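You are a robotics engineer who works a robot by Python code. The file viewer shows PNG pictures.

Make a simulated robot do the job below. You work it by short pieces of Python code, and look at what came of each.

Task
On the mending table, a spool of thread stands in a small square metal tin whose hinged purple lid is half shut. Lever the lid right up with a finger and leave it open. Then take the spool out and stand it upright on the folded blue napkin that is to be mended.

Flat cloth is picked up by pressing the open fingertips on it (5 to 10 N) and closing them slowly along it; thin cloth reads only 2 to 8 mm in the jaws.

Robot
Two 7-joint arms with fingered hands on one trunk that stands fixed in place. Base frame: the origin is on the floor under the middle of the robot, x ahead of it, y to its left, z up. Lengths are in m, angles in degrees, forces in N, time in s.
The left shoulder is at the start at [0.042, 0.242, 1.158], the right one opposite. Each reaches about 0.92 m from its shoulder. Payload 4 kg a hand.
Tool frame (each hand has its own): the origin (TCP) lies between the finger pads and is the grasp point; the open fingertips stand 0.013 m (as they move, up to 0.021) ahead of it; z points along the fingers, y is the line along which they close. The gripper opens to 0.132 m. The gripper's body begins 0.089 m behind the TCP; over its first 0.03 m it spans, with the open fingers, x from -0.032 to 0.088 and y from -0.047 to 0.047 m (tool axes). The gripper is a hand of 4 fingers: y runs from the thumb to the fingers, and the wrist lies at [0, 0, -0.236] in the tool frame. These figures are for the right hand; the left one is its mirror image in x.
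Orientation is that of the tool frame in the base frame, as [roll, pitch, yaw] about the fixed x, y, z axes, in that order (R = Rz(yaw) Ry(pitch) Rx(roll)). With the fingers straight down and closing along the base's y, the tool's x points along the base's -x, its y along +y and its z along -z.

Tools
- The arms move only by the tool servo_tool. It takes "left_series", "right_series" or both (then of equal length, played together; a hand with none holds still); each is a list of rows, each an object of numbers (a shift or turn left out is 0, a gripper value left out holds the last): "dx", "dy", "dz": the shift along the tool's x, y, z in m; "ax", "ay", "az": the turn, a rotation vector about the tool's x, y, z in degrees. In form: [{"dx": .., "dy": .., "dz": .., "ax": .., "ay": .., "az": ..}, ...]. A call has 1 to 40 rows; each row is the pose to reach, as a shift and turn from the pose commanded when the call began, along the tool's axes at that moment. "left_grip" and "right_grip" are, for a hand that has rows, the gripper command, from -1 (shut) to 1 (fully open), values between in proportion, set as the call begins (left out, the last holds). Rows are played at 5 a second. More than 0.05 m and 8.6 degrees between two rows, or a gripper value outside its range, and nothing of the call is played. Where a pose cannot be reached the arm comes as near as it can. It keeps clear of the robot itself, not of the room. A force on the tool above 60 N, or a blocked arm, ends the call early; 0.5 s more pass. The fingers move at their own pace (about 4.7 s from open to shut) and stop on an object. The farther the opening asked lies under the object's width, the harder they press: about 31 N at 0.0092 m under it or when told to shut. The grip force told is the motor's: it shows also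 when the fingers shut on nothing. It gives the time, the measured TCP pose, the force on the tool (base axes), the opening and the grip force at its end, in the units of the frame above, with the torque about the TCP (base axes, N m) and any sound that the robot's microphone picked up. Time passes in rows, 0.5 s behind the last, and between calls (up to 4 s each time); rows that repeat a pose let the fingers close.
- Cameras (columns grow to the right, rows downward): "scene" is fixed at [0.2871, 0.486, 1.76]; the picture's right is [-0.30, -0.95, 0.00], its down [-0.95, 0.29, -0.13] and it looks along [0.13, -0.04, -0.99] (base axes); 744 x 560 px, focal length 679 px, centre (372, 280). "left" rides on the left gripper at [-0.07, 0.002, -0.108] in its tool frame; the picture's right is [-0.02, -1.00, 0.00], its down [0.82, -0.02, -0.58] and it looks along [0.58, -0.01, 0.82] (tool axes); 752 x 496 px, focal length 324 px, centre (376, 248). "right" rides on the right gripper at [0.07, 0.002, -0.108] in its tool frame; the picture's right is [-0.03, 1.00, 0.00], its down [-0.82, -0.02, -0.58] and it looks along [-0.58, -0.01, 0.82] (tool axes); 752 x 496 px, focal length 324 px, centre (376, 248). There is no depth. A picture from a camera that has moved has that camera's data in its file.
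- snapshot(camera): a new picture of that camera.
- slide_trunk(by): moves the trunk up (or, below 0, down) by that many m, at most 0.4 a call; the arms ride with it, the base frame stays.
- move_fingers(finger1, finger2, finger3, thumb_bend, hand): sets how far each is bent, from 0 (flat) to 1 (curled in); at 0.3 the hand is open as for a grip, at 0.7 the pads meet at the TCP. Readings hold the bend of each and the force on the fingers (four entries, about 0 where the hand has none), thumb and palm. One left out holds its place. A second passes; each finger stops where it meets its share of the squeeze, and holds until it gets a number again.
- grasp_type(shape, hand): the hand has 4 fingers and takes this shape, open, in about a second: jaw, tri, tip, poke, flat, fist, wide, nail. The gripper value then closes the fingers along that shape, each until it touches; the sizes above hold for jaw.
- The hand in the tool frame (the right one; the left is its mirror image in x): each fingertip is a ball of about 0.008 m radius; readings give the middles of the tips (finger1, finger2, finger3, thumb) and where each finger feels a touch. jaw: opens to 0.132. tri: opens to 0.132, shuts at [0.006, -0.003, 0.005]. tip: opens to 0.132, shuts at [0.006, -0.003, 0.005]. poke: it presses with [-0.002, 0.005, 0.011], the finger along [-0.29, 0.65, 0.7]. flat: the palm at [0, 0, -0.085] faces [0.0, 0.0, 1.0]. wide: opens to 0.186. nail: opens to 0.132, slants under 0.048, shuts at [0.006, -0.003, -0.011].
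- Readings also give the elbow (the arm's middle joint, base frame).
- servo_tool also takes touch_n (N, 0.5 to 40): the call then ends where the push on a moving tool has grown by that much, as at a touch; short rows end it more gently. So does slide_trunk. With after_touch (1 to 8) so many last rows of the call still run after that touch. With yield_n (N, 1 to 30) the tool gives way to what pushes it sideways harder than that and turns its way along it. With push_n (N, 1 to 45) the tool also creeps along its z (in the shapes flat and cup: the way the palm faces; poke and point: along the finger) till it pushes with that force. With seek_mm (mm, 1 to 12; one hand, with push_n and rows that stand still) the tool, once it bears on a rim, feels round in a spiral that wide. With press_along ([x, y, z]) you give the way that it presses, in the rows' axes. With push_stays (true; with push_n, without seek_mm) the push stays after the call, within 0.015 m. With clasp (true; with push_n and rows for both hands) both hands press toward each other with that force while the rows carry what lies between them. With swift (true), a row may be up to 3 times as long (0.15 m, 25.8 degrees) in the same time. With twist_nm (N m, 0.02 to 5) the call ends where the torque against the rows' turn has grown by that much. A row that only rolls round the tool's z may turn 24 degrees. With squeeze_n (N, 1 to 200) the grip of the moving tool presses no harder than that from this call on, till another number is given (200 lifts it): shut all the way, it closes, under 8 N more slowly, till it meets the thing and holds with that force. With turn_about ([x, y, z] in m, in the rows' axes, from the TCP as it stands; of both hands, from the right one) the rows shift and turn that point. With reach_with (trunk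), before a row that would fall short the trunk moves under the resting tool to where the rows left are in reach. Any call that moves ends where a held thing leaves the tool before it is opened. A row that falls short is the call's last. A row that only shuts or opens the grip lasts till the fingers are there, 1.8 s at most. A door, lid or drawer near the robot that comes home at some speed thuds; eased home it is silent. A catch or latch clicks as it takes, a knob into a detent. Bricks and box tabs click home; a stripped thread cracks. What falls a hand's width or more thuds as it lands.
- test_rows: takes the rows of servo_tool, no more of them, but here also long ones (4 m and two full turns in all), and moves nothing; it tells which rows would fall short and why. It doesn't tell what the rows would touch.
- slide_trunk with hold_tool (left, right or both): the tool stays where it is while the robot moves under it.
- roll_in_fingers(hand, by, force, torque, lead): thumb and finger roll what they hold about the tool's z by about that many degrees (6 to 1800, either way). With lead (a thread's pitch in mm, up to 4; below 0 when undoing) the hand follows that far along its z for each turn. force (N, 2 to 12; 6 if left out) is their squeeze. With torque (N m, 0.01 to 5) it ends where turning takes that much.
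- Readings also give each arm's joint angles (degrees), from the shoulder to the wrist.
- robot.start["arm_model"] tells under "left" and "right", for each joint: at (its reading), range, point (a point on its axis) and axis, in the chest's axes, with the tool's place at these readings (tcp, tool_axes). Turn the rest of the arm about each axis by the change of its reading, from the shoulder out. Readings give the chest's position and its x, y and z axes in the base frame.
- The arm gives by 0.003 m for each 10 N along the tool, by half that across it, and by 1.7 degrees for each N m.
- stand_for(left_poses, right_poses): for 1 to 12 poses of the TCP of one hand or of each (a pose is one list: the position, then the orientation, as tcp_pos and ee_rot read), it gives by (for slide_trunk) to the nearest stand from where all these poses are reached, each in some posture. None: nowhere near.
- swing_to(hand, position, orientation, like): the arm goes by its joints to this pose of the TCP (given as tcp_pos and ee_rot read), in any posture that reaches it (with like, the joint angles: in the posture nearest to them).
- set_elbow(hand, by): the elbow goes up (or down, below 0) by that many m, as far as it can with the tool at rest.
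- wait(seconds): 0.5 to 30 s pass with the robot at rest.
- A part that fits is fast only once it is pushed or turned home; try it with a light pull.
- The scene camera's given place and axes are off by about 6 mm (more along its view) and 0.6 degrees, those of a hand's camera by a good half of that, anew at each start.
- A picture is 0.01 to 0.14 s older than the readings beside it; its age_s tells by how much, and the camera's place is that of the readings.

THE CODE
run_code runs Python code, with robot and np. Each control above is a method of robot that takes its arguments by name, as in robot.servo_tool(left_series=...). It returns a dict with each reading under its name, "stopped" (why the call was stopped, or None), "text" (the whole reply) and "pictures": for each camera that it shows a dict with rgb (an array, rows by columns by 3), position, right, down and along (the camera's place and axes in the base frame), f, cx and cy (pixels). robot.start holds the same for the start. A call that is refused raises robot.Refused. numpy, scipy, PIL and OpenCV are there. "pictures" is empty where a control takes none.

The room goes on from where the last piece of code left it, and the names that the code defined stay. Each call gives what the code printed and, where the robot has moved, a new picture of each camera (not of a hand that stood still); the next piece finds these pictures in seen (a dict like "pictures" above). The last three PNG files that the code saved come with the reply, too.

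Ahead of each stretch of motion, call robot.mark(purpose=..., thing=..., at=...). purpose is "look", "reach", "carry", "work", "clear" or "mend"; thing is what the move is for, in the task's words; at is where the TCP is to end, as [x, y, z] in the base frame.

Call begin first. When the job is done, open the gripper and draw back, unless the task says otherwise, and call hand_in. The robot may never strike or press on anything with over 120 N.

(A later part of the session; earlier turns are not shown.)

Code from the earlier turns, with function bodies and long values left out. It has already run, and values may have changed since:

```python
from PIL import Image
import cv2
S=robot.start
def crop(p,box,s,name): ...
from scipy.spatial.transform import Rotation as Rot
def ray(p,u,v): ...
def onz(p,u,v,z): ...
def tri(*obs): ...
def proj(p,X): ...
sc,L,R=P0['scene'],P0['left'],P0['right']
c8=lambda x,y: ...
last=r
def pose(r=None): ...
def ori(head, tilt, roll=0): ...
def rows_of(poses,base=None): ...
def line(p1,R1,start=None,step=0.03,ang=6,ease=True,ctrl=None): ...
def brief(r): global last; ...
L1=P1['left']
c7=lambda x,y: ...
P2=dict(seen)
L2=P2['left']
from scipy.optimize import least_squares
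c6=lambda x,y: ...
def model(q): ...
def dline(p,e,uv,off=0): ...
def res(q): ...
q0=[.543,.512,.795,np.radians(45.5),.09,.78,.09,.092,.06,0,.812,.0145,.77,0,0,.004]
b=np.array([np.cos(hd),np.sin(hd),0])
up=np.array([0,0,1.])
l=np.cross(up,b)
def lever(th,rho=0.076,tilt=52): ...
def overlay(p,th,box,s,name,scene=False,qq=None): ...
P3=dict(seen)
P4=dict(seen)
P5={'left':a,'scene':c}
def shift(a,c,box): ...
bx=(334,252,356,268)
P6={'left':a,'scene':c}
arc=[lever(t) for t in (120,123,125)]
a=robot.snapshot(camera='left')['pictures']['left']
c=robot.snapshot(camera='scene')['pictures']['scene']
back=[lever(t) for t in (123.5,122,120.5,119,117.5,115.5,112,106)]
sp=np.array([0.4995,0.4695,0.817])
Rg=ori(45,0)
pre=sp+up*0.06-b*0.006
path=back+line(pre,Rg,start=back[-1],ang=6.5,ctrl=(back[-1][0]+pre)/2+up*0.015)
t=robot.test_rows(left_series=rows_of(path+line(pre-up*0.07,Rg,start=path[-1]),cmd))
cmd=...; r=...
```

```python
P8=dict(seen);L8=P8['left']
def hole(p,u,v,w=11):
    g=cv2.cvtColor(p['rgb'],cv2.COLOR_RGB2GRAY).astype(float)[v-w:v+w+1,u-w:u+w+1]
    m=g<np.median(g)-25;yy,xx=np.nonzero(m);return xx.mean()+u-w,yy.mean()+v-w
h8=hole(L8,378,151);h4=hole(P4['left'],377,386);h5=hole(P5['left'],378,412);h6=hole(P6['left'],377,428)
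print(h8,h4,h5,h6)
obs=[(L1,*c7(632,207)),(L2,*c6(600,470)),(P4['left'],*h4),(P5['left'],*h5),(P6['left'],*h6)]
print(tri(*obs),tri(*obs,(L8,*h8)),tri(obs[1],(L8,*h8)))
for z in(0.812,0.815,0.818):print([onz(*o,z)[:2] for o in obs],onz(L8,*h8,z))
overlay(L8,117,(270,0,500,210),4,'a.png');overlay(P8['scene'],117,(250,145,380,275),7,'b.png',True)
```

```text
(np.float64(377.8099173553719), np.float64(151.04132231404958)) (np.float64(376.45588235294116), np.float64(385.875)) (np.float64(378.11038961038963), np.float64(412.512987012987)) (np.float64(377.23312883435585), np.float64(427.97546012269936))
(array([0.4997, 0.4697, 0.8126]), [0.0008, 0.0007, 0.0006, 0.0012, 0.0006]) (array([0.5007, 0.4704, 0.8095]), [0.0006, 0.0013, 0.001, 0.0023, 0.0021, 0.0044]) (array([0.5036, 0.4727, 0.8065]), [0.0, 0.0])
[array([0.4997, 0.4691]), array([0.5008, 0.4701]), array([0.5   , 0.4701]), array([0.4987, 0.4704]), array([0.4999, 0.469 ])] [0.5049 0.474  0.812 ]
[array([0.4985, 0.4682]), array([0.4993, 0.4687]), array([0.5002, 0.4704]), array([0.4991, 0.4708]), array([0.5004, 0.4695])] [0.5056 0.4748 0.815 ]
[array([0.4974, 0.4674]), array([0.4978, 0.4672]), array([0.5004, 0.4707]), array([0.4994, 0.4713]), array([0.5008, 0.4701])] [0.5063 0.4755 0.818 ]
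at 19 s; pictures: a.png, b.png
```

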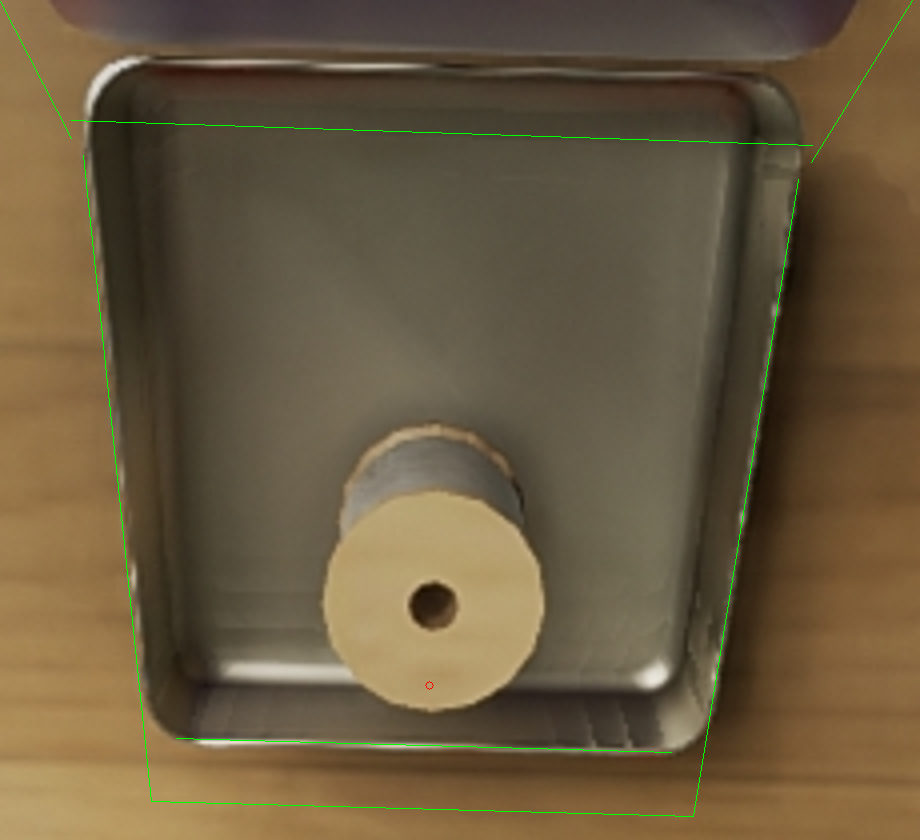

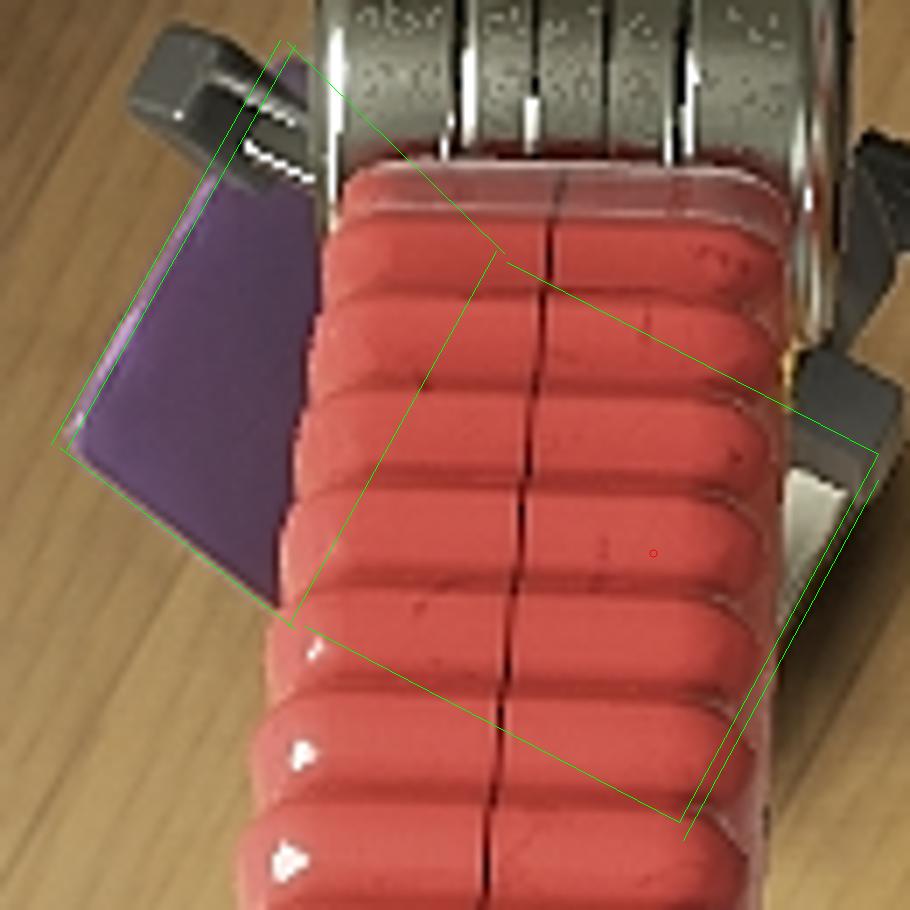

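```python
def tips_overlay(p,r,name,box=(100,100,680,330),s=2):
    pp,Rr=pose(r)
    im=np.array(Image.fromarray(p['rgb']).crop(box).resize(((box[2]-box[0])*s,(box[3]-box[1])*s),Image.BICUBIC))
    for t in r['left_fingertips']:
        X=pp+Rr.apply(t);d=X-p['position'];d/=np.linalg.norm(d);e1=np.cross(d,[1,0,0]);e1/=np.linalg.norm(e1);e2=np.cross(d,e1)
        an=np.linspace(0,6.283,40);C=X+0.008*(np.outer(np.cos(an),e1)+np.outer(np.sin(an),e2))
        cv2.polylines(im,[((proj(p,C)+.5-box[:2])*s).astype(np.int32)],True,(0,255,0),1)
    Image.fromarray(im).save(name)
tips_overlay(L8,last,'a.png')
def rect(p,z,x0=0.25,x1=0.70,y0=0.22,y1=0.76,res=0.001):
    X,Y=np.meshgrid(np.arange(x0,x1,res),np.arange(y0,y1,res));W=np.stack([X,Y,np.full_like(X,z)],-1)
    uv=proj(p,W).astype(np.float32);return cv2.remap(p['rgb'],uv[...,0],uv[...,1],cv2.INTER_LINEAR)
Image.fromarray(np.hstack([rect(p,0.768) for p in (L1,L2,L8)])).save('b.png')
ims=[]
for p,(u,v) in((L1,(253,54)),(L2,(250,128)),(P4['left'],(232,306)),(L8,(207,43))):
    ims.append(np.array(Image.fromarray(p['rgb']).crop((u-15,v-15,u+15,v+15)).resize((300,300),Image.BICUBIC)))
Image.fromarray(np.hstack(ims)).save('c.png')
```

```text
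at 19 s; pictures: a.png, b.png, c.png
```

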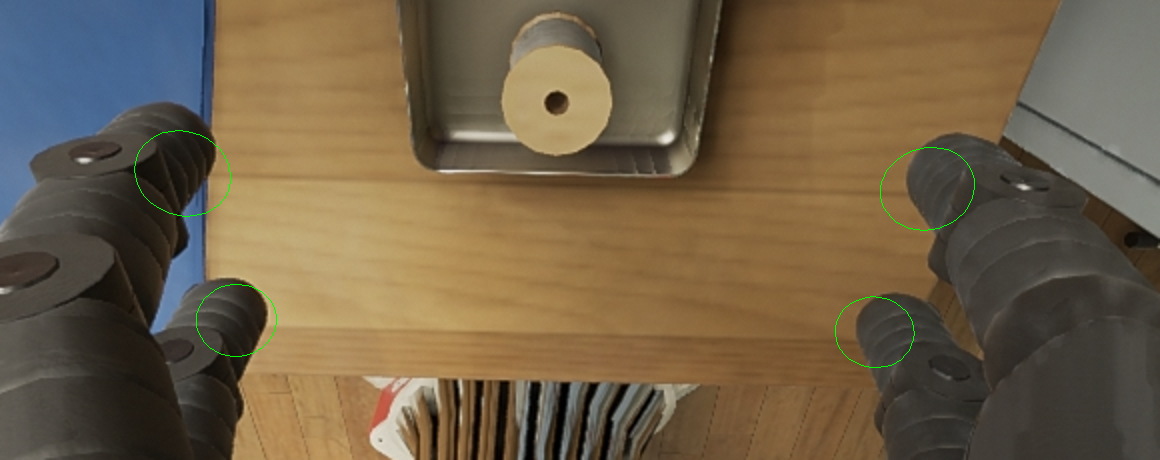

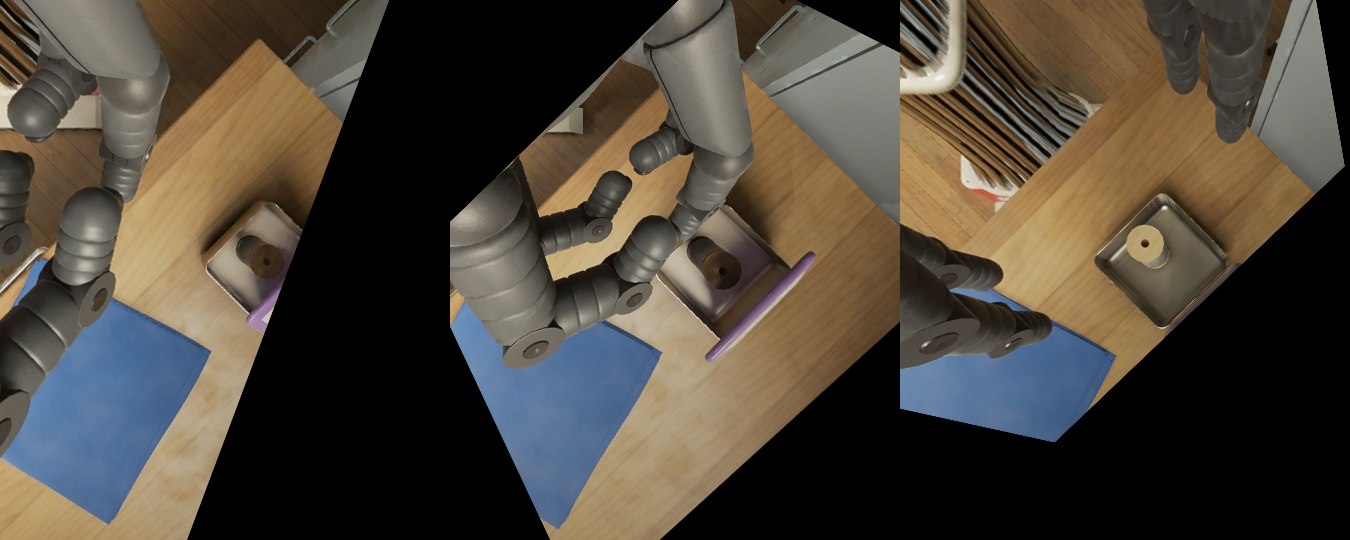

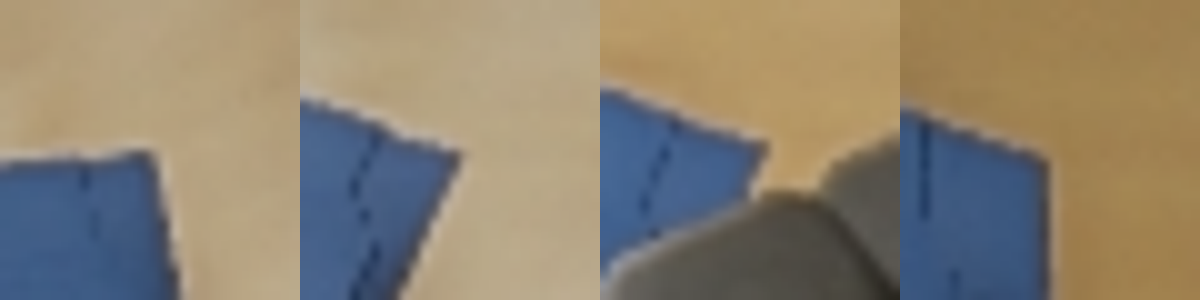

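```python
print({a:b for a,b in L8.items() if a!='rgb'})
def corr(p,c):
    M=np.stack([p['right'],p['down'],p['along']],1);M2=M@Rot.from_rotvec(c[3:6]).as_matrix()
    o=dict(p);o['position']=p['position']+M@c[:3];o['right'],o['down'],o['along']=M2.T;return o
L3,L4,L5,L6=P3['left'],P4['left'],P5['left'],P6['left']
views=[L,L1,L2,L3,L4,L5,L6,L8]
F={'B':[(1,252.8,53.6),(2,251,127.9),(4,233.5,305),(7,206.4,43.5)],
'A':[(0,108,24),(1,52.5,92),(2,15,67)],
'D':[(0,367,109),(1,284,271)],
'sp':[(1,*c7(632,207)),(2,*c6(600,470)),(3,260+480/4-.5,170+576/4-.5),(4,*h4),(5,*h5),(6,*h6)]}
# table front edge and right edge samples
def edge(p,u,v,ax,w=6):
    g=p['rgb'].astype(float)
    s=g[v-w:v+w+1,u-4:u+5].mean(1) if ax==0 else g[v-1:v+2,u-w:u+w+1].mean(0)
    d=np.linalg.norm(np.diff(s,axis=0),axis=1)**3;k=(d*(np.arange(len(d))+.5)).sum()/d.sum()-w
    return (u,v+k) if ax==0 else (u+k,v)
RE=[(1,*edge(L1,575,35,1)),(1,*edge(L1,597,105,1)),(2,*edge(L2,562,50,1)),(2,*edge(L2,598,240,1)),(7,*edge(L8,661,35,1)),(7,*edge(L8,613,140,1)),(4,*edge(L4,556,80,1)),(4,*edge(L4,590,280,1))]
FE=[(7,*edge(L8,300,263,0,4)),(7,*edge(L8,480,268,0,4)),(2,*edge(L2,300,395,0)),(2,*edge(L2,480,400,0)),(0,*edge(L,430,45,0)),(0,*edge(L,260,219,0)),(1,*edge(L1,560,162,0)),(1,*edge(L1,15,375,0))]
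print(np.array(RE),np.array(FE))
def res2(x):
    c=x[:6];V=[corr(p,c) for p in views]
    for i,v in enumerate(V):v['position']=v['position']+x[23+3*i:26+3*i]
    o=list(c[:3]/0.003)+list(c[3:]/0.005)+list(x[23:]/0.0007)
    for i,(k,ob) in enumerate(F.items()):
        for j,u,v in ob:o+=list((proj(V[j],x[6+3*i:9+3*i])-[u,v])/(0.5 if k in('B','sp') else 1.2))
    zt=x[18]
    for E,(an,d) in((RE,x[19:21]),(FE,x[21:23])):
        for j,u,v in E:o.append((onz(V[j],u,v,zt)[:2]@[np.cos(an),np.sin(an)]-d)/0.0012)
    return np.array(o)
x0=np.r_[np.zeros(6),.46,.57,.772,.36,.73,.772,.29,.477,.772,.5,.47,.813,.768,2.36,-.18,.79,.54,np.zeros(24)]
f=least_squares(res2,x0,x_scale=0.01,loss='soft_l1');x=f.x;print(x[:23]);print(res2(x).round(1))
print('sd',np.sqrt(np.diag(np.linalg.inv(f.jac.T@f.jac)))[:23])
C=x[:6];print(onz(corr(L8,C),*h8,x[17]))
rr=dict(last);rr['left_fingertips']=S['left_fingertips'];tips_overlay(corr(L8,C),rr,'a.png')
```

```text
{'position': array([0.5455, 0.517 , 0.9856]), 'right': array([ 0.7244, -0.6894, -0.0044]), 'down': array([-0.5598, -0.5919,  0.5801]), 'along': array([-0.4025, -0.4177, -0.8146]), 'f': 324.4, 'cx': 376.0, 'cy': 248.0, 'age_s': 0.022}
[[  1.     574.6902  35.    ]
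 [  1.     597.385  105.    ]
 [  2.     561.4756  50.    ]
 [  2.     597.7323 240.    ]
 [  7.     659.1106  35.    ]
 [  7.     612.2442 140.    ]
 [  4.     556.0511  80.    ]
 [  4.     591.4663 280.    ]] [[  7.     300.     264.2315]
 [  7.     480.     268.6316]
 [  2.     300.     393.8481]
 [  2.     480.     400.2769]
 [  0.     430.      42.7925]
 [  0.     260.     216.6755]
 [  1.     560.     160.5674]
 [  1.      15.     373.5626]]
[-0.0021  0.0012  0.005   0.0043  0.0003 -0.0039  0.4609  0.5755  0.7618
  0.3582  0.7388  0.7705  0.2846  0.4799  0.7579  0.4991  0.4721  0.8081
  0.7193  2.3484 -0.2008  0.7866  0.5385]
[-0.7  0.4  1.7  0.9  0.1 -0.8 -0.5  0.2  0.   1.6  0.1  1.7 -0.3  0.6
 -0.8  1.8 -1.6  0.  -0.6 -0.3  0.1  0.8 -0.6  0.  -0.8  1.2 -0.  -0.7
  0.  -0.3 -0.2 -0.3 -0.3  0.2  0.2  0.1  0.1 -0.  -0.   1.1  0.5 -0.7
 -0.  -0.3  0.4  0.6 -0.1 -0.7 -0.6  0.   0.4  0.1  0.5  0.  -0.4  0.1
  0.3 -0.  -0.4 -0.   3.5  1.7 -0.5 -2.  -0.5 -0.8  1.3 -0.2  0.2  0.4
 -0.1 -1.3 -0.4 -0.6  1.1  0.6]
sd [0.0024 0.0016 0.0013 0.0056 0.0037 0.0033 0.0018 0.0017 0.0016 0.0021
 0.0038 0.0036 0.0039 0.0026 0.0091 0.0019 0.002  0.0015 0.0027 0.0086
 0.0069 0.0042 0.002 ]
[0.501  0.4733 0.8081]
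at 19 s; pictures: a.png
```

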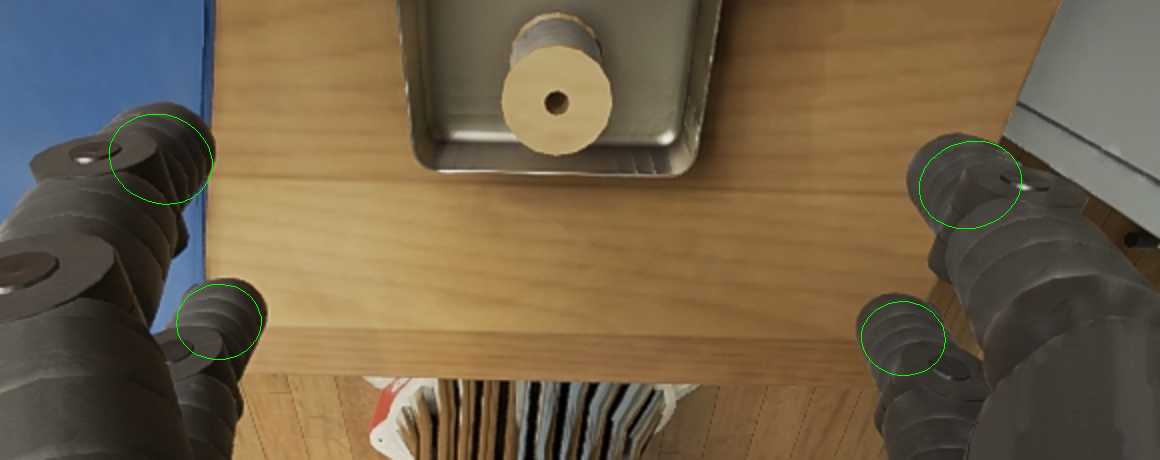

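```python
FE[0]=(7,*edge(L8,330,289,0,4));FE[1]=(7,*edge(L8,410,291,0,4));print(FE[:2])
f=least_squares(res2,x0,x_scale=0.01,loss='soft_l1');x=f.x;print(x[:23]);print(res2(x).round(1))
C=x[:6];print(onz(corr(L8,C),*h8,x[17]))
tips_overlay(corr(L8,C),rr,'a.png')
L1r,L2r=L1,L2
L1,L2=corr(L1r,C),corr(L2r,C)
g=least_squares(res,q0,x_scale=0.01,loss='soft_l1');Q2=g.x;L1,L2=L1r,L2r
print(dict(zip('hx hy hz hd W th Ll Wl ss sl sz sr z0 ox oy tk'.split(),Q2.round(4).tolist())),model(Q2)[1])
overlay(corr(L8,C),117,(270,0,500,210),4,'b.png',qq=Q2)
```

```text
[(7, 330, np.float64(289.2451200878534)), (7, 410, np.float64(291.2375034680865))]
[-0.0017  0.0014  0.0048  0.0023  0.0003 -0.0028  0.4607  0.575   0.7612
  0.358   0.7376  0.7708  0.284   0.4794  0.7576  0.499   0.4714  0.8078
  0.7608  2.3564 -0.1783  0.786   0.542 ]
[-0.6  0.5  1.6  0.5  0.1 -0.6 -0.6 -0.1  0.   2.   0.7  0.7 -0.7  0.2
 -0.3  1.7 -1.6  0.  -0.5 -0.1 -0.2  1.  -0.5 -0.  -0.6  1.3 -0.1 -0.5
 -0.  -0.1 -0.4 -0.3 -0.2  0.3  0.3  0.  -0.   0.1  0.   0.6  0.3 -0.4
  0.  -0.2  0.2  0.2 -0.  -0.2 -0.  -0.1 -0.1  0.1  0.5  0.  -0.3  0.2
  0.3 -0.1 -0.4 -0.1  0.8 -0.3  0.1 -0.  -0.3 -0.2  0.  -0.1  0.1 -0.
  0.2 -0.8  0.1 -0.1  0.3 -0. ]
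[0.5009 0.4724 0.8078]
{'hx': 0.5379, 'hy': 0.5106, 'hz': 0.7935, 'hd': 0.785, 'W': 0.0875, 'th': 0.7926, 'Ll': 0.0907, 'Wl': 0.0911, 'ss': 0.0585, 'sl': -0.0004, 'sz': 0.8124, 'sr': 0.0145, 'z0': 0.7692, 'ox': -0.0011, 'oy': 0.0047, 'tk': 0.0039} [0.4968 0.4689 0.8124]
at 19 s; pictures: a.png, b.png
```

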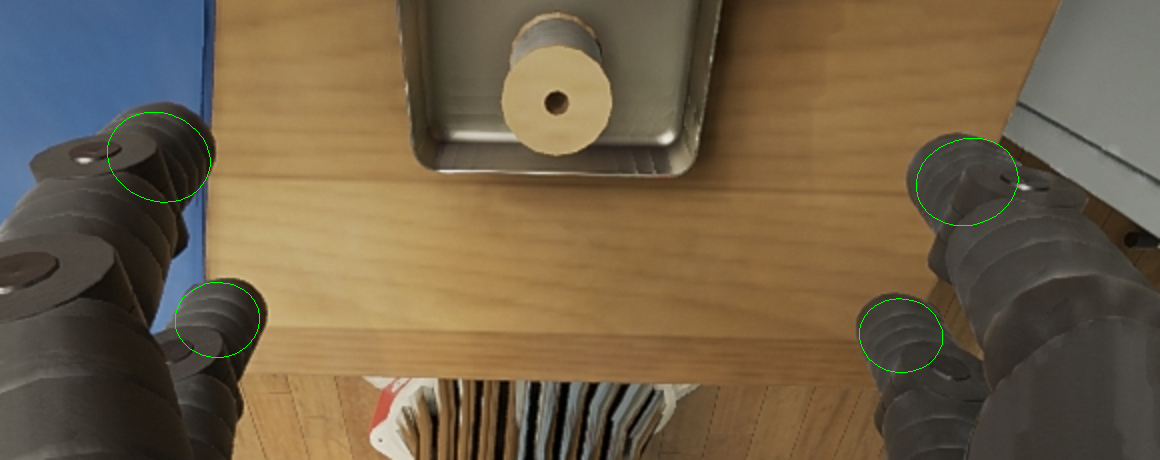

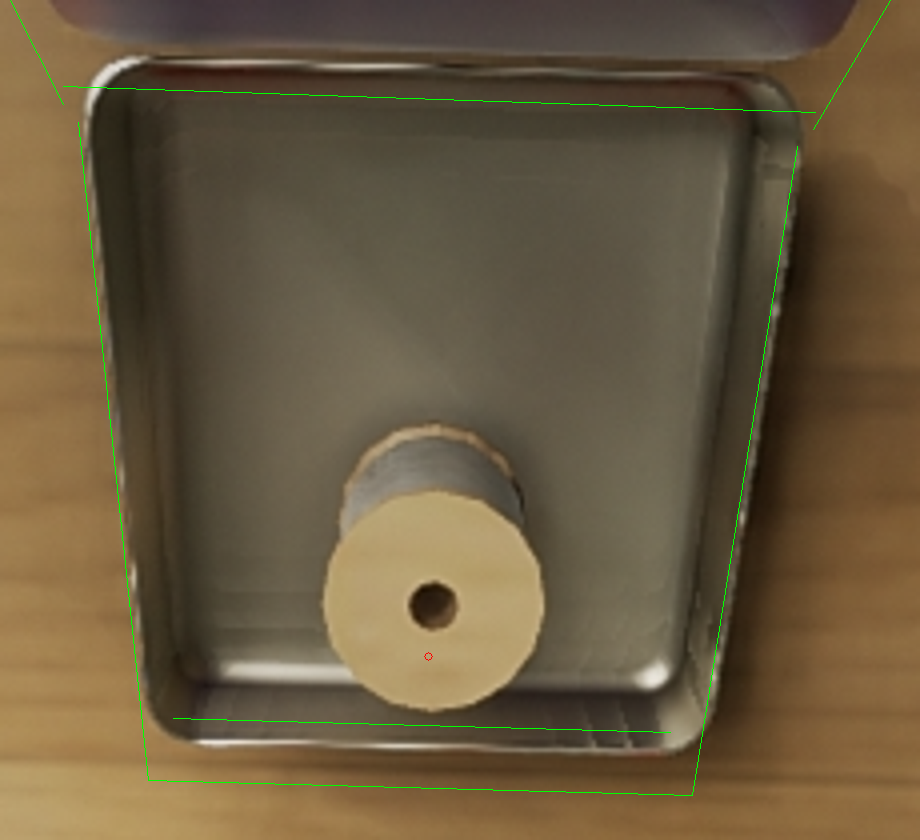

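```python
sp=np.array([0.501,0.4725,0.809])
pg=sp-Rg.apply([-0.004,0,0])+up*0.024
robot.mark(purpose="reach",thing="spool of thread",at=(pg-up*0.03).tolist())
path=line(pg,Rg,start=cmd,step=0.004)
r=robot.servo_tool(left_series=rows_of(path,cmd),left_grip=-0.15);brief(r);cmd=path[-1]
```

```text
stopped None
t: 21.6
left_tcp_pos: [0.499, 0.4679, 0.8334]
left_ee_rot: [179.8, -0.2, -135.0]
left_contact_force: [0.6, -0.3, 1.0]
left_ft_torque: [-0.01, -0.02, 0.0]
left_opening: 0.0556
left_gripper_force: 0.0
left_shape: tri
left_bend: [0.53, 0.53, 0.53, 0.53]
left_finger forces: [0.1, 0.0, 0.0, 0.0, 0.0, 0.1]
left_fingertips: [[-0.018, 0.0359, 0.0061], [0.0174, 0.0358, 0.0054], [0.0172, -0.0356, 0.0054], [-0.0179, -0.0354, 0.0046]]
left_joint angles: [-50.9, 124.7, 23.4, 91.9, -68.1, 54.4, -26.9]
left_elbow: [0.2325, 0.5242, 1.2537]
left joints allow a turn about the tool's z of: [150.0, -220.0]
at 22 s; pictures: scene, left
```

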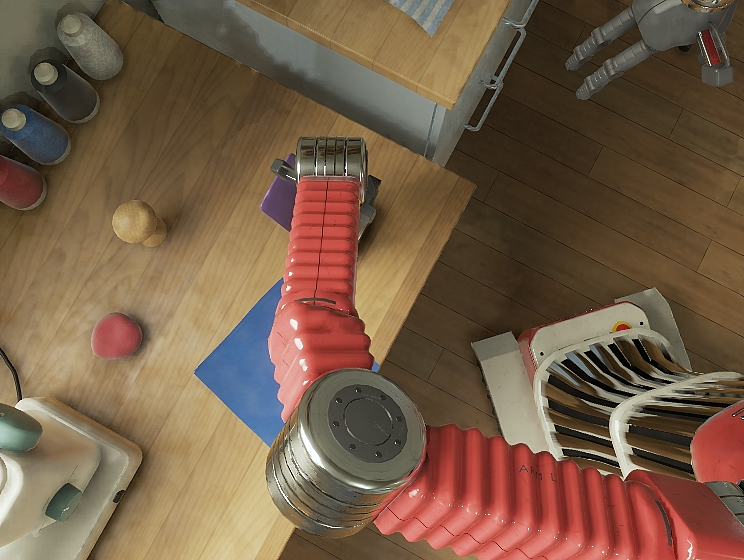

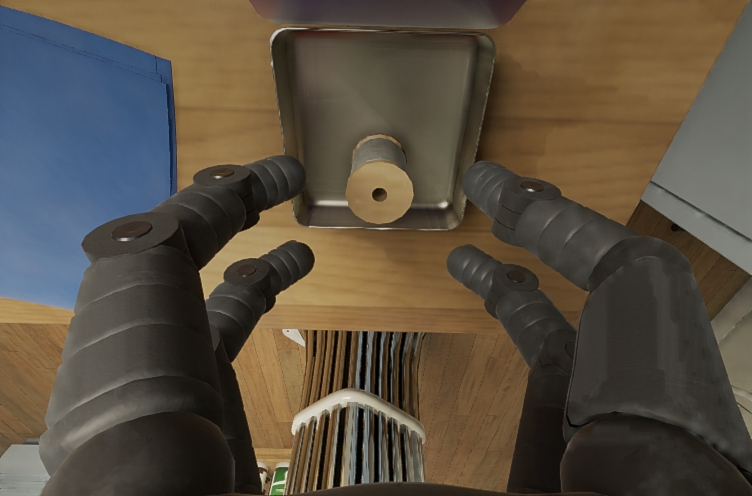

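```python
L9=seen['left'];h9=hole(L9,379,195)
print(tri((corr(L8,C),*h8),(corr(L9,C),*h9)),onz(corr(L9,C),*h9,0.808))
s9=onz(corr(L9,C),*h9,0.808);pm,_=pose()
sp=(s9+(cmd[0]-pm)*[.5,.5,0])*0.6+0.4*np.array([.5009,.4724,.808])
pg=np.array([sp[0],sp[1],0.801]);print(pg)
robot.mark(purpose="reach",thing="spool of thread",at=pg.tolist())
path=line(pg,Rg,start=cmd,step=0.005)
r=robot.servo_tool(left_series=rows_of(path,cmd),left_grip=-0.5,touch_n=4);brief(r);cmd=path[-1]
```

```text
(array([0.5015, 0.472 , 0.8079]), [0.0007, 0.0007]) [0.502  0.4716 0.808 ]
[0.5013 0.4725 0.801 ]
stopped None
t: 23.5
left_tcp_pos: [0.5023, 0.4716, 0.8003]
left_ee_rot: [179.8, -0.2, -135.0]
left_contact_force: [0.5, -0.2, -0.9]
left_ft_torque: [-0.04, -0.01, -0.02]
left_opening: 0.0317
left_gripper_force: 0.1
left_shape: tri
left_bend: [0.6, 0.6, 0.6, 0.6]
left_finger forces: [0.0, 0.0, 0.0, 0.0, 0.0, 0.1]
left_fingertips: [[-0.0177, 0.0238, 0.0047], [0.0181, 0.0238, 0.0054], [0.0177, -0.0242, 0.0048], [-0.018, -0.024, 0.0054]]
left_joint angles: [-56.5, 126.0, 24.1, 89.1, -67.6, 50.6, -27.9]
left_elbow: [0.2469, 0.5194, 1.2373]
left joints allow a turn about the tool's z of: [140.0, -220.0]
at 24 s; pictures: scene, left
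```

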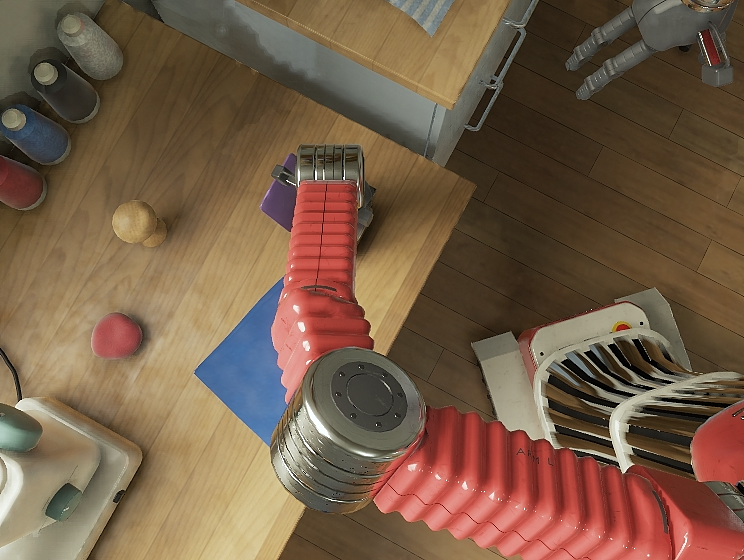

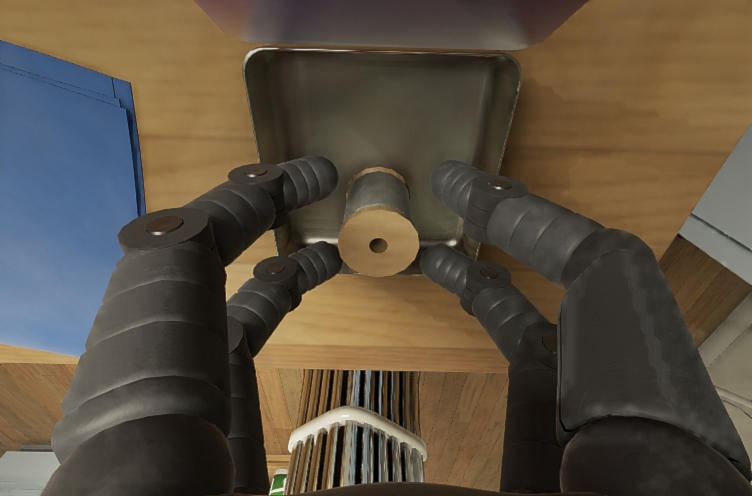

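```python
L10=seen['left'];h10=hole(L10,378,245,14);pm,Rm=pose();print(Rm.inv().apply(onz(corr(L10,C),*h10,0.808)-pm))
path=[(cmd[0]+l*0.0007,Rg)]*4
r=robot.servo_tool(left_series=rows_of(path,cmd),left_grip=-1,squeeze_n=6);brief(r);cmd=path[-1]
```

```text
[-0.0006  0.0014 -0.0077]
stopped None
t: 25.7
left_tcp_pos: [0.5016, 0.4724, 0.799]
left_ee_rot: [179.8, -0.2, -135.0]
left_contact_force: [-0.2, 0.9, 0.4]
left_mean force: [-0.01, -0.12, -0.12]
left_ft_torque: [-0.04, 0.0, 0.0]
left_opening: 0.0003
left_gripper_force: 5.9
left_shape: tri
left_bend: [0.7, 0.71, 0.71, 0.7]
left_finger forces: [7.7, 6.2, 7.7, 0.0, 6.0, 0.0]
left_fingertips: [[-0.0182, 0.0058, 0.0057], [0.0179, 0.0057, 0.0053], [0.0178, -0.006, 0.0061], [-0.0193, -0.0053, 0.005]]
left_touch: [[-0.0131, 0.0043, 0.0056], [0.0132, 0.0039, 0.0055], [0.0125, -0.0038, 0.0058], [-0.0138, -0.0033, 0.0056]]
left_joint angles: [-56.4, 125.9, 24.1, 89.1, -67.6, 50.6, -27.9]
left_elbow: [0.247, 0.5194, 1.2378]
left joints allow a turn about the tool's z of: [140.0, -220.0]
at 26 s; pictures: scene, left
```

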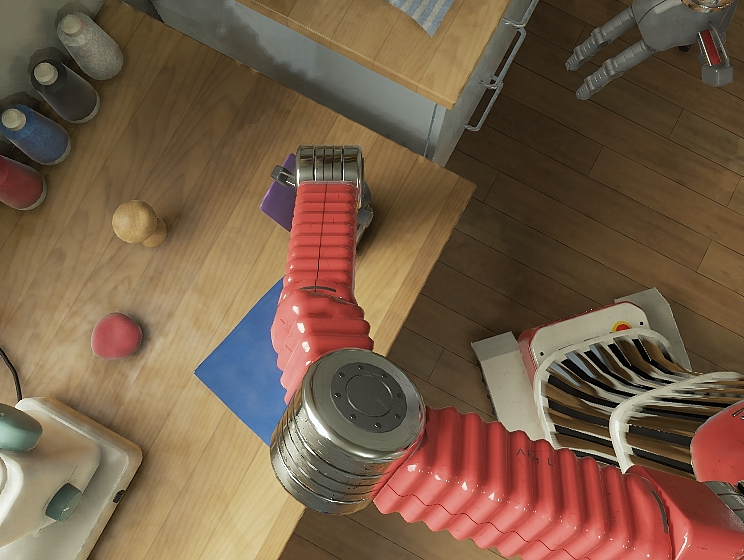

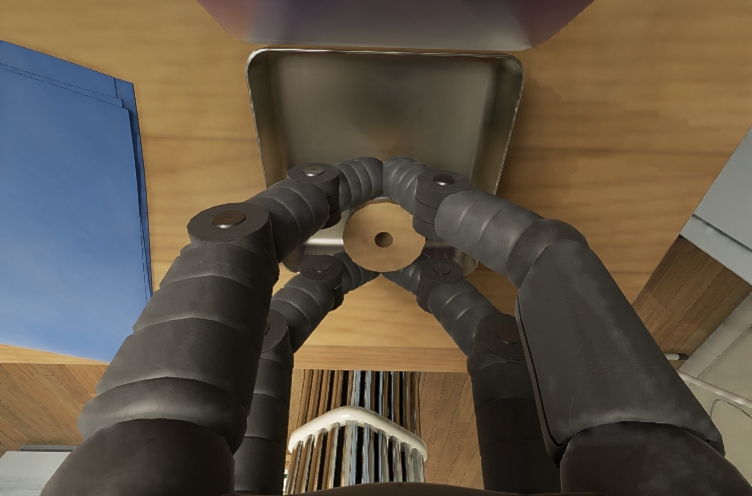

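```python
nc=np.array([0.331,0.606,0.825])
robot.mark(purpose="carry",thing="spool of thread",at=[0.331,0.606,0.803])
p0=cmd[0]
lift=[(p0+up*h,Rg) for h in(0.003,0.009,0.018,0.029,0.041)]
a0=lift[-1][0];c1=a0+up*0.05;c2=nc+up*0.08
ts=np.linspace(0,1,15)[1:];ts=0.5*ts+0.5*np.sin(ts*np.pi/2)
path=lift+[((1-t)**3*a0+3*t*(1-t)**2*c1+3*t*t*(1-t)*c2+t**3*nc,Rg) for t in ts]
t=robot.test_rows(left_series=rows_of(path+[(nc-up*0.03,Rg)],cmd));print(t['text'])
if 'every row is in reach' in t['text']:
    r=robot.servo_tool(left_series=rows_of(path,cmd));brief(r);cmd=path[-1]
```

```text
every row is in reach
left fingertips at the last pose, as now bent (base frame): [[0.34, 0.622, 0.789], [0.315, 0.596, 0.79], [0.323, 0.588, 0.789], [0.348, 0.615, 0.79]]
stopped None
t: 30.0
left_tcp_pos: [0.3323, 0.6054, 0.824]
left_ee_rot: [179.8, -0.1, -134.9]
left_contact_force: [-0.9, 0.2, -0.4]
left_ft_torque: [0.0, 0.01, -0.05]
left_opening: 0.0003
left_gripper_force: 6.1
left_shape: tri
left_bend: [0.7, 0.71, 0.71, 0.7]
left_finger forces: [7.8, 6.3, 7.6, 0.0, 5.9, 0.0]
left_fingertips: [[-0.0182, 0.0058, 0.0057], [0.0179, 0.0057, 0.0053], [0.0178, -0.006, 0.0061], [-0.0193, -0.0053, 0.005]]
left_touch: [[-0.0128, 0.0041, 0.007], [0.0125, 0.0049, 0.0049], [0.0138, -0.0042, 0.0056], [-0.0138, -0.003, 0.0048]]
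left_joint angles: [6.6, 107.7, -36.0, 102.4, -77.1, 54.2, -42.8]
left_elbow: [0.0637, 0.5842, 1.2489]
left joints allow a turn about the tool's z of: [130.0, -280.0]
at 30 s; pictures: scene, left
```

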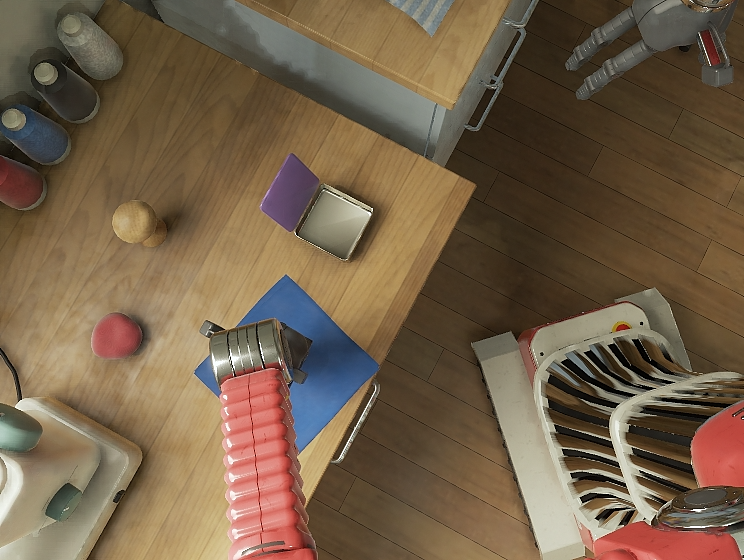

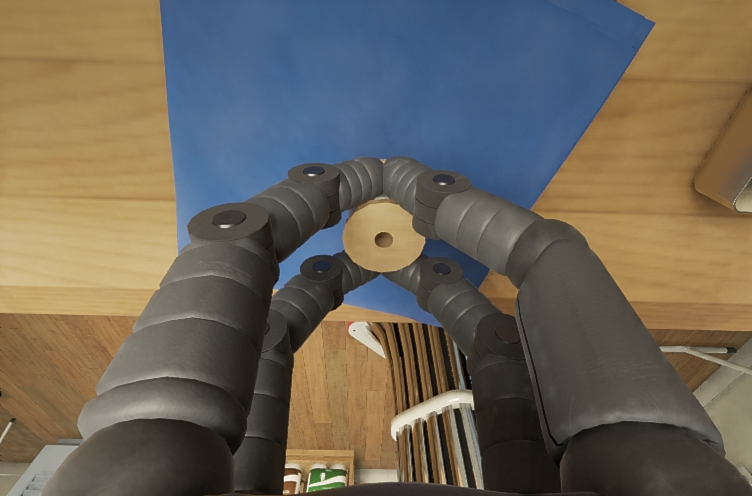

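```python
zs=[0.821,0.817,0.813,0.810]+list(np.arange(0.8085,0.794,-0.0015))
path=[(np.array([0.331,0.606,z]),Rg) for z in zs]
r=robot.servo_tool(left_series=rows_of(path,cmd),touch_n=2);brief(r)
```

```text
stopped stopped in row 11 (left hand): the force on the tool changed by as much as was asked; the commanded pose now lies on the row's line, as far along as the tool got
t: 32.7
left_tcp_pos: [0.3308, 0.6059, 0.8022]
left_ee_rot: [179.8, -0.1, -134.9]
left_contact_force: [-0.5, -0.5, 1.9]
left_ft_torque: [0.0, -0.03, -0.02]
left_opening: 0.0003
left_gripper_force: 6.2
left_shape: tri
left_bend: [0.71, 0.71, 0.71, 0.7]
left_finger forces: [7.9, 6.3, 8.1, 0.0, 6.2, 0.0]
left_fingertips: [[-0.0182, 0.0058, 0.0057], [0.0179, 0.0057, 0.0053], [0.0178, -0.006, 0.0061], [-0.0193, -0.0053, 0.005]]
left_touch: [[-0.0127, 0.0038, 0.0062], [0.0131, 0.0036, 0.0046], [0.0132, -0.0041, 0.0064], [-0.014, -0.0027, 0.0053]]
left_joint angles: [5.0, 105.2, -35.9, 101.4, -79.7, 53.1, -41.9]
left_elbow: [0.0665, 0.5868, 1.232]
left joints allow a turn about the tool's z of: [130.0, -290.0]
stopped in row 11 (left hand): the force on the tool changed by as much as was asked; the commanded pose now lies on the row's line, as far along as the tool got
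at 33 s; pictures: scene, left
```

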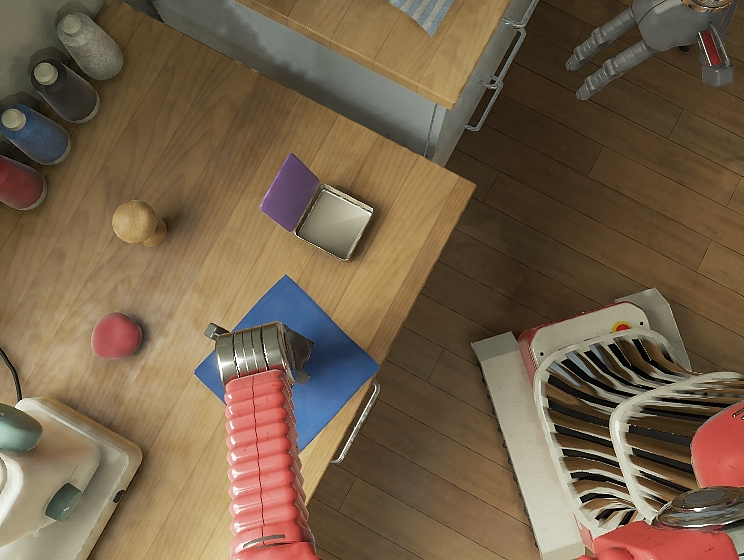

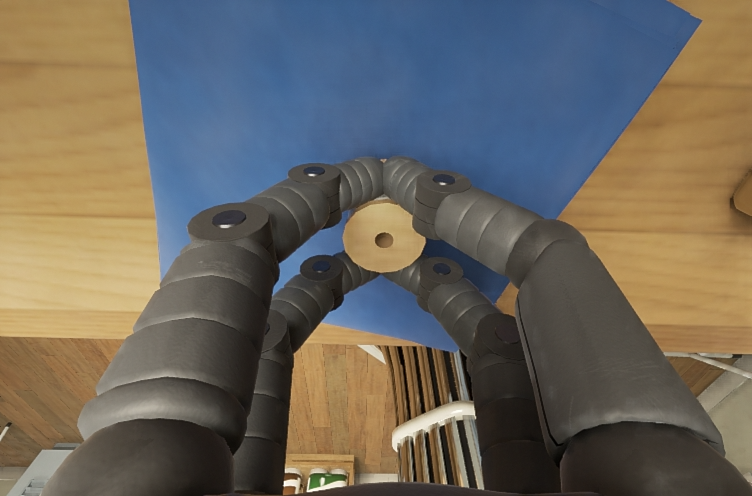

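```python
robot.mark(purpose="clear",thing="spool of thread",at=[0.331,0.606,0.802])
r=robot.servo_tool(left_series=[{}],left_grip=-0.35);brief(r)
```

```text
stopped None
t: 33.8
left_tcp_pos: [0.332, 0.6043, 0.802]
left_ee_rot: [179.8, -0.1, -134.9]
left_contact_force: [-0.2, -0.5, -0.6]
left_mean force: [-0.06, -0.15, 0.45]
left_ft_torque: [0.02, 0.0, 0.0]
left_opening: 0.0431
left_gripper_force: 0.0
left_shape: tri
left_bend: [0.57, 0.57, 0.57, 0.57]
left_finger forces: [0.0, 0.0, 0.1, 0.0, 0.1, 0.0]
left_fingertips: [[-0.0179, 0.0306, 0.0057], [0.0175, 0.0298, 0.0049], [0.0186, -0.0302, 0.0058], [-0.0179, -0.0295, 0.0041]]
left_joint angles: [5.0, 105.1, -35.7, 101.5, -79.9, 53.2, -41.6]
left_elbow: [0.0663, 0.5851, 1.2334]
left joints allow a turn about the tool's z of: [130.0, -290.0]
at 34 s; pictures: scene, left
```

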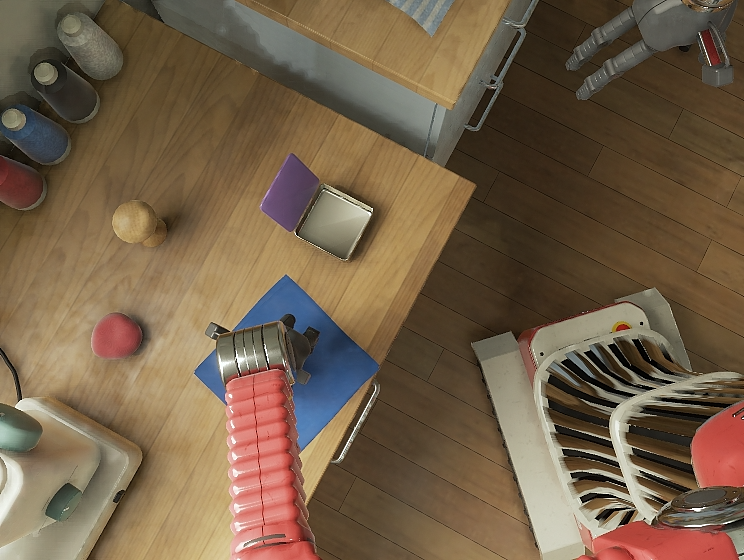

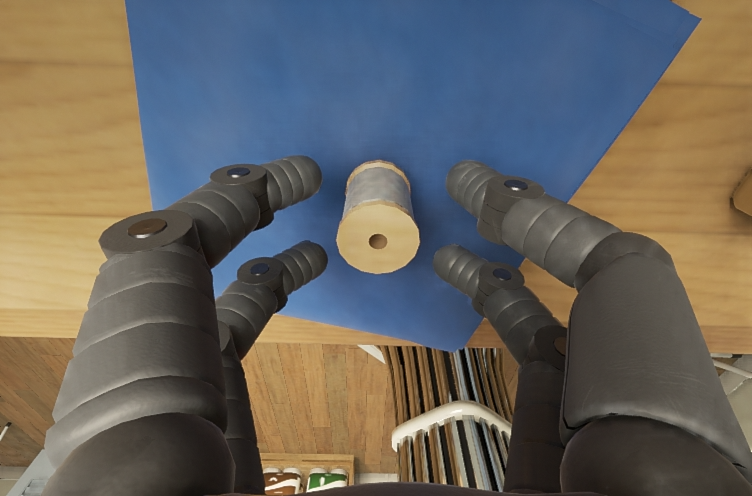

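```python
p0,R0=pose();pe=np.array([0.28,0.52,0.99])
robot.mark(purpose="clear",thing="spool of thread",at=pe.tolist())
path=line(pe,R0,step=0.02,ctrl=p0+up*0.14)
t=robot.test_rows(left_series=rows_of(path));print(t['text'])
if 'every row is in reach' in t['text']:
    r=robot.servo_tool(left_series=rows_of(path),left_grip=1);brief(r)
    c=robot.snapshot(camera='scene')['pictures']['scene'];crop(c,(180,140,400,470),3,'a.png')
```

```text
every row is in reach
left fingertips at the last pose, as now bent (base frame): [[0.27, 0.555, 0.985], [0.245, 0.529, 0.986], [0.288, 0.487, 0.985], [0.313, 0.512, 0.986]]
stopped None
t: 36.8
left_tcp_pos: [0.2782, 0.5217, 0.9897]
left_ee_rot: [179.8, 0.0, -134.9]
left_contact_force: [-0.2, -0.4, 0.4]
left_ft_torque: [-0.01, 0.02, 0.01]
left_opening: 0.1314
left_gripper_force: 0.1
left_shape: tri
left_bend: [0.3, 0.3, 0.3, 0.31]
left_finger forces: [0.0, 0.0, 0.1, 0.1, 0.0, 0.0]
left_fingertips: [[-0.018, 0.0742, 0.0054], [0.0178, 0.074, 0.0054], [0.0184, -0.0733, 0.0053], [-0.0181, -0.0741, 0.0043]]
left_joint angles: [25.5, 132.0, -38.9, 124.5, -61.1, 60.9, -39.9]
left_elbow: [-0.0136, 0.5174, 1.3751]
left joints allow a turn about the tool's z of: [140.0, -220.0]
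at 37 s; pictures: scene, left, a.png
```

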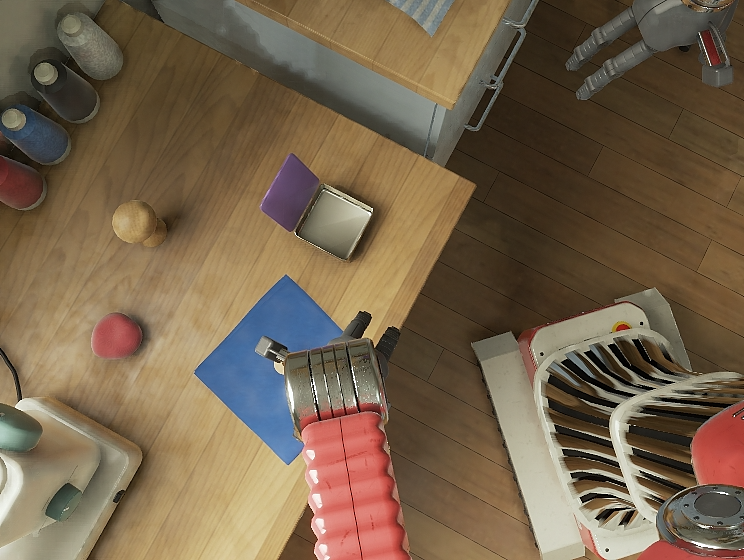

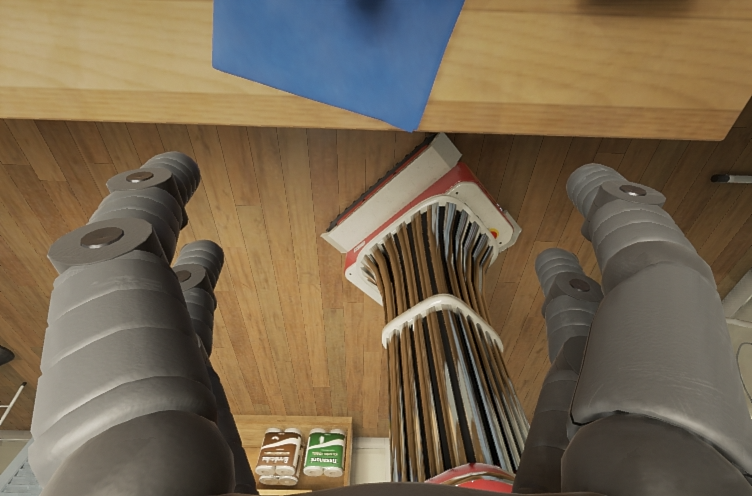

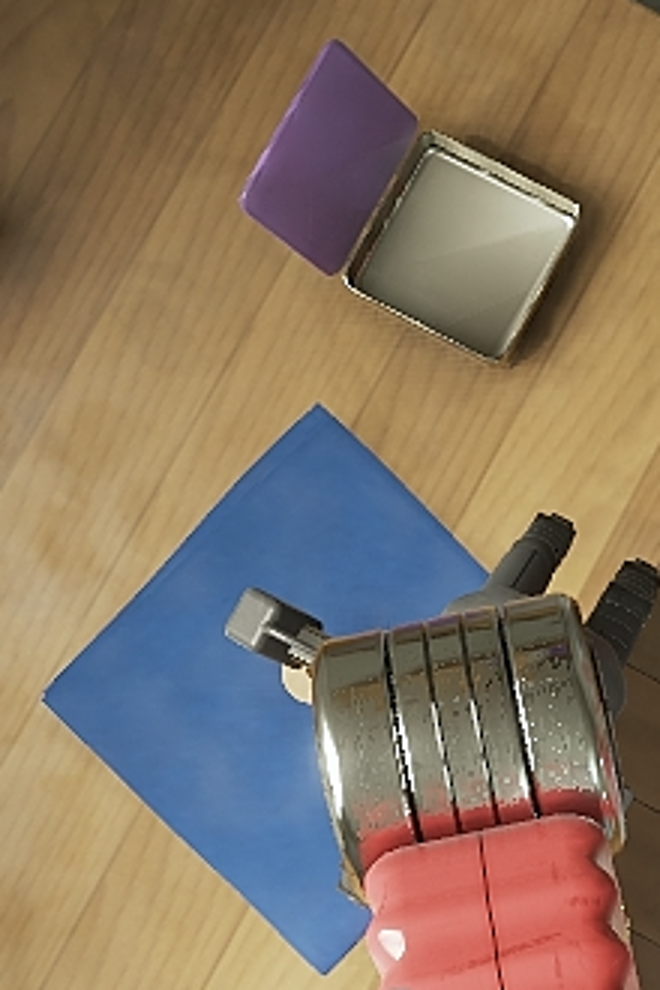

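```python
box=(255,340,310,395);s=14
im=np.array(Image.fromarray(c['rgb']).crop(box).resize((55*s,55*s),Image.BICUBIC))
an=np.linspace(0,6.283,40);X=np.array([0.331,0.606,0.811])-[0,0.005,0]+0.0145*np.stack([np.cos(an),np.sin(an),0*an],1)
cv2.polylines(im,[((proj(c,X)+.5-box[:2])*s).astype(np.int32)],True,(0,255,0),1);Image.fromarray(im).save('a.png')
print('tin shift px',shift(P2['scene'],c,bx))
```

```text
tin shift px (0.691, array([-0.8395, -0.7697]))
at 37 s; pictures: a.png
```

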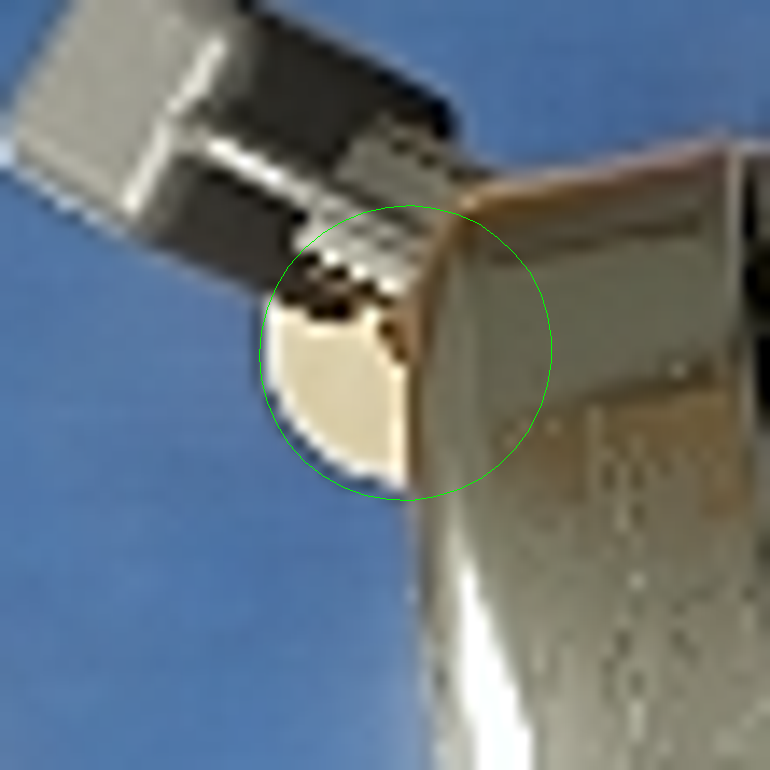

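Request:
hand_in()

```text
Handed in.
```

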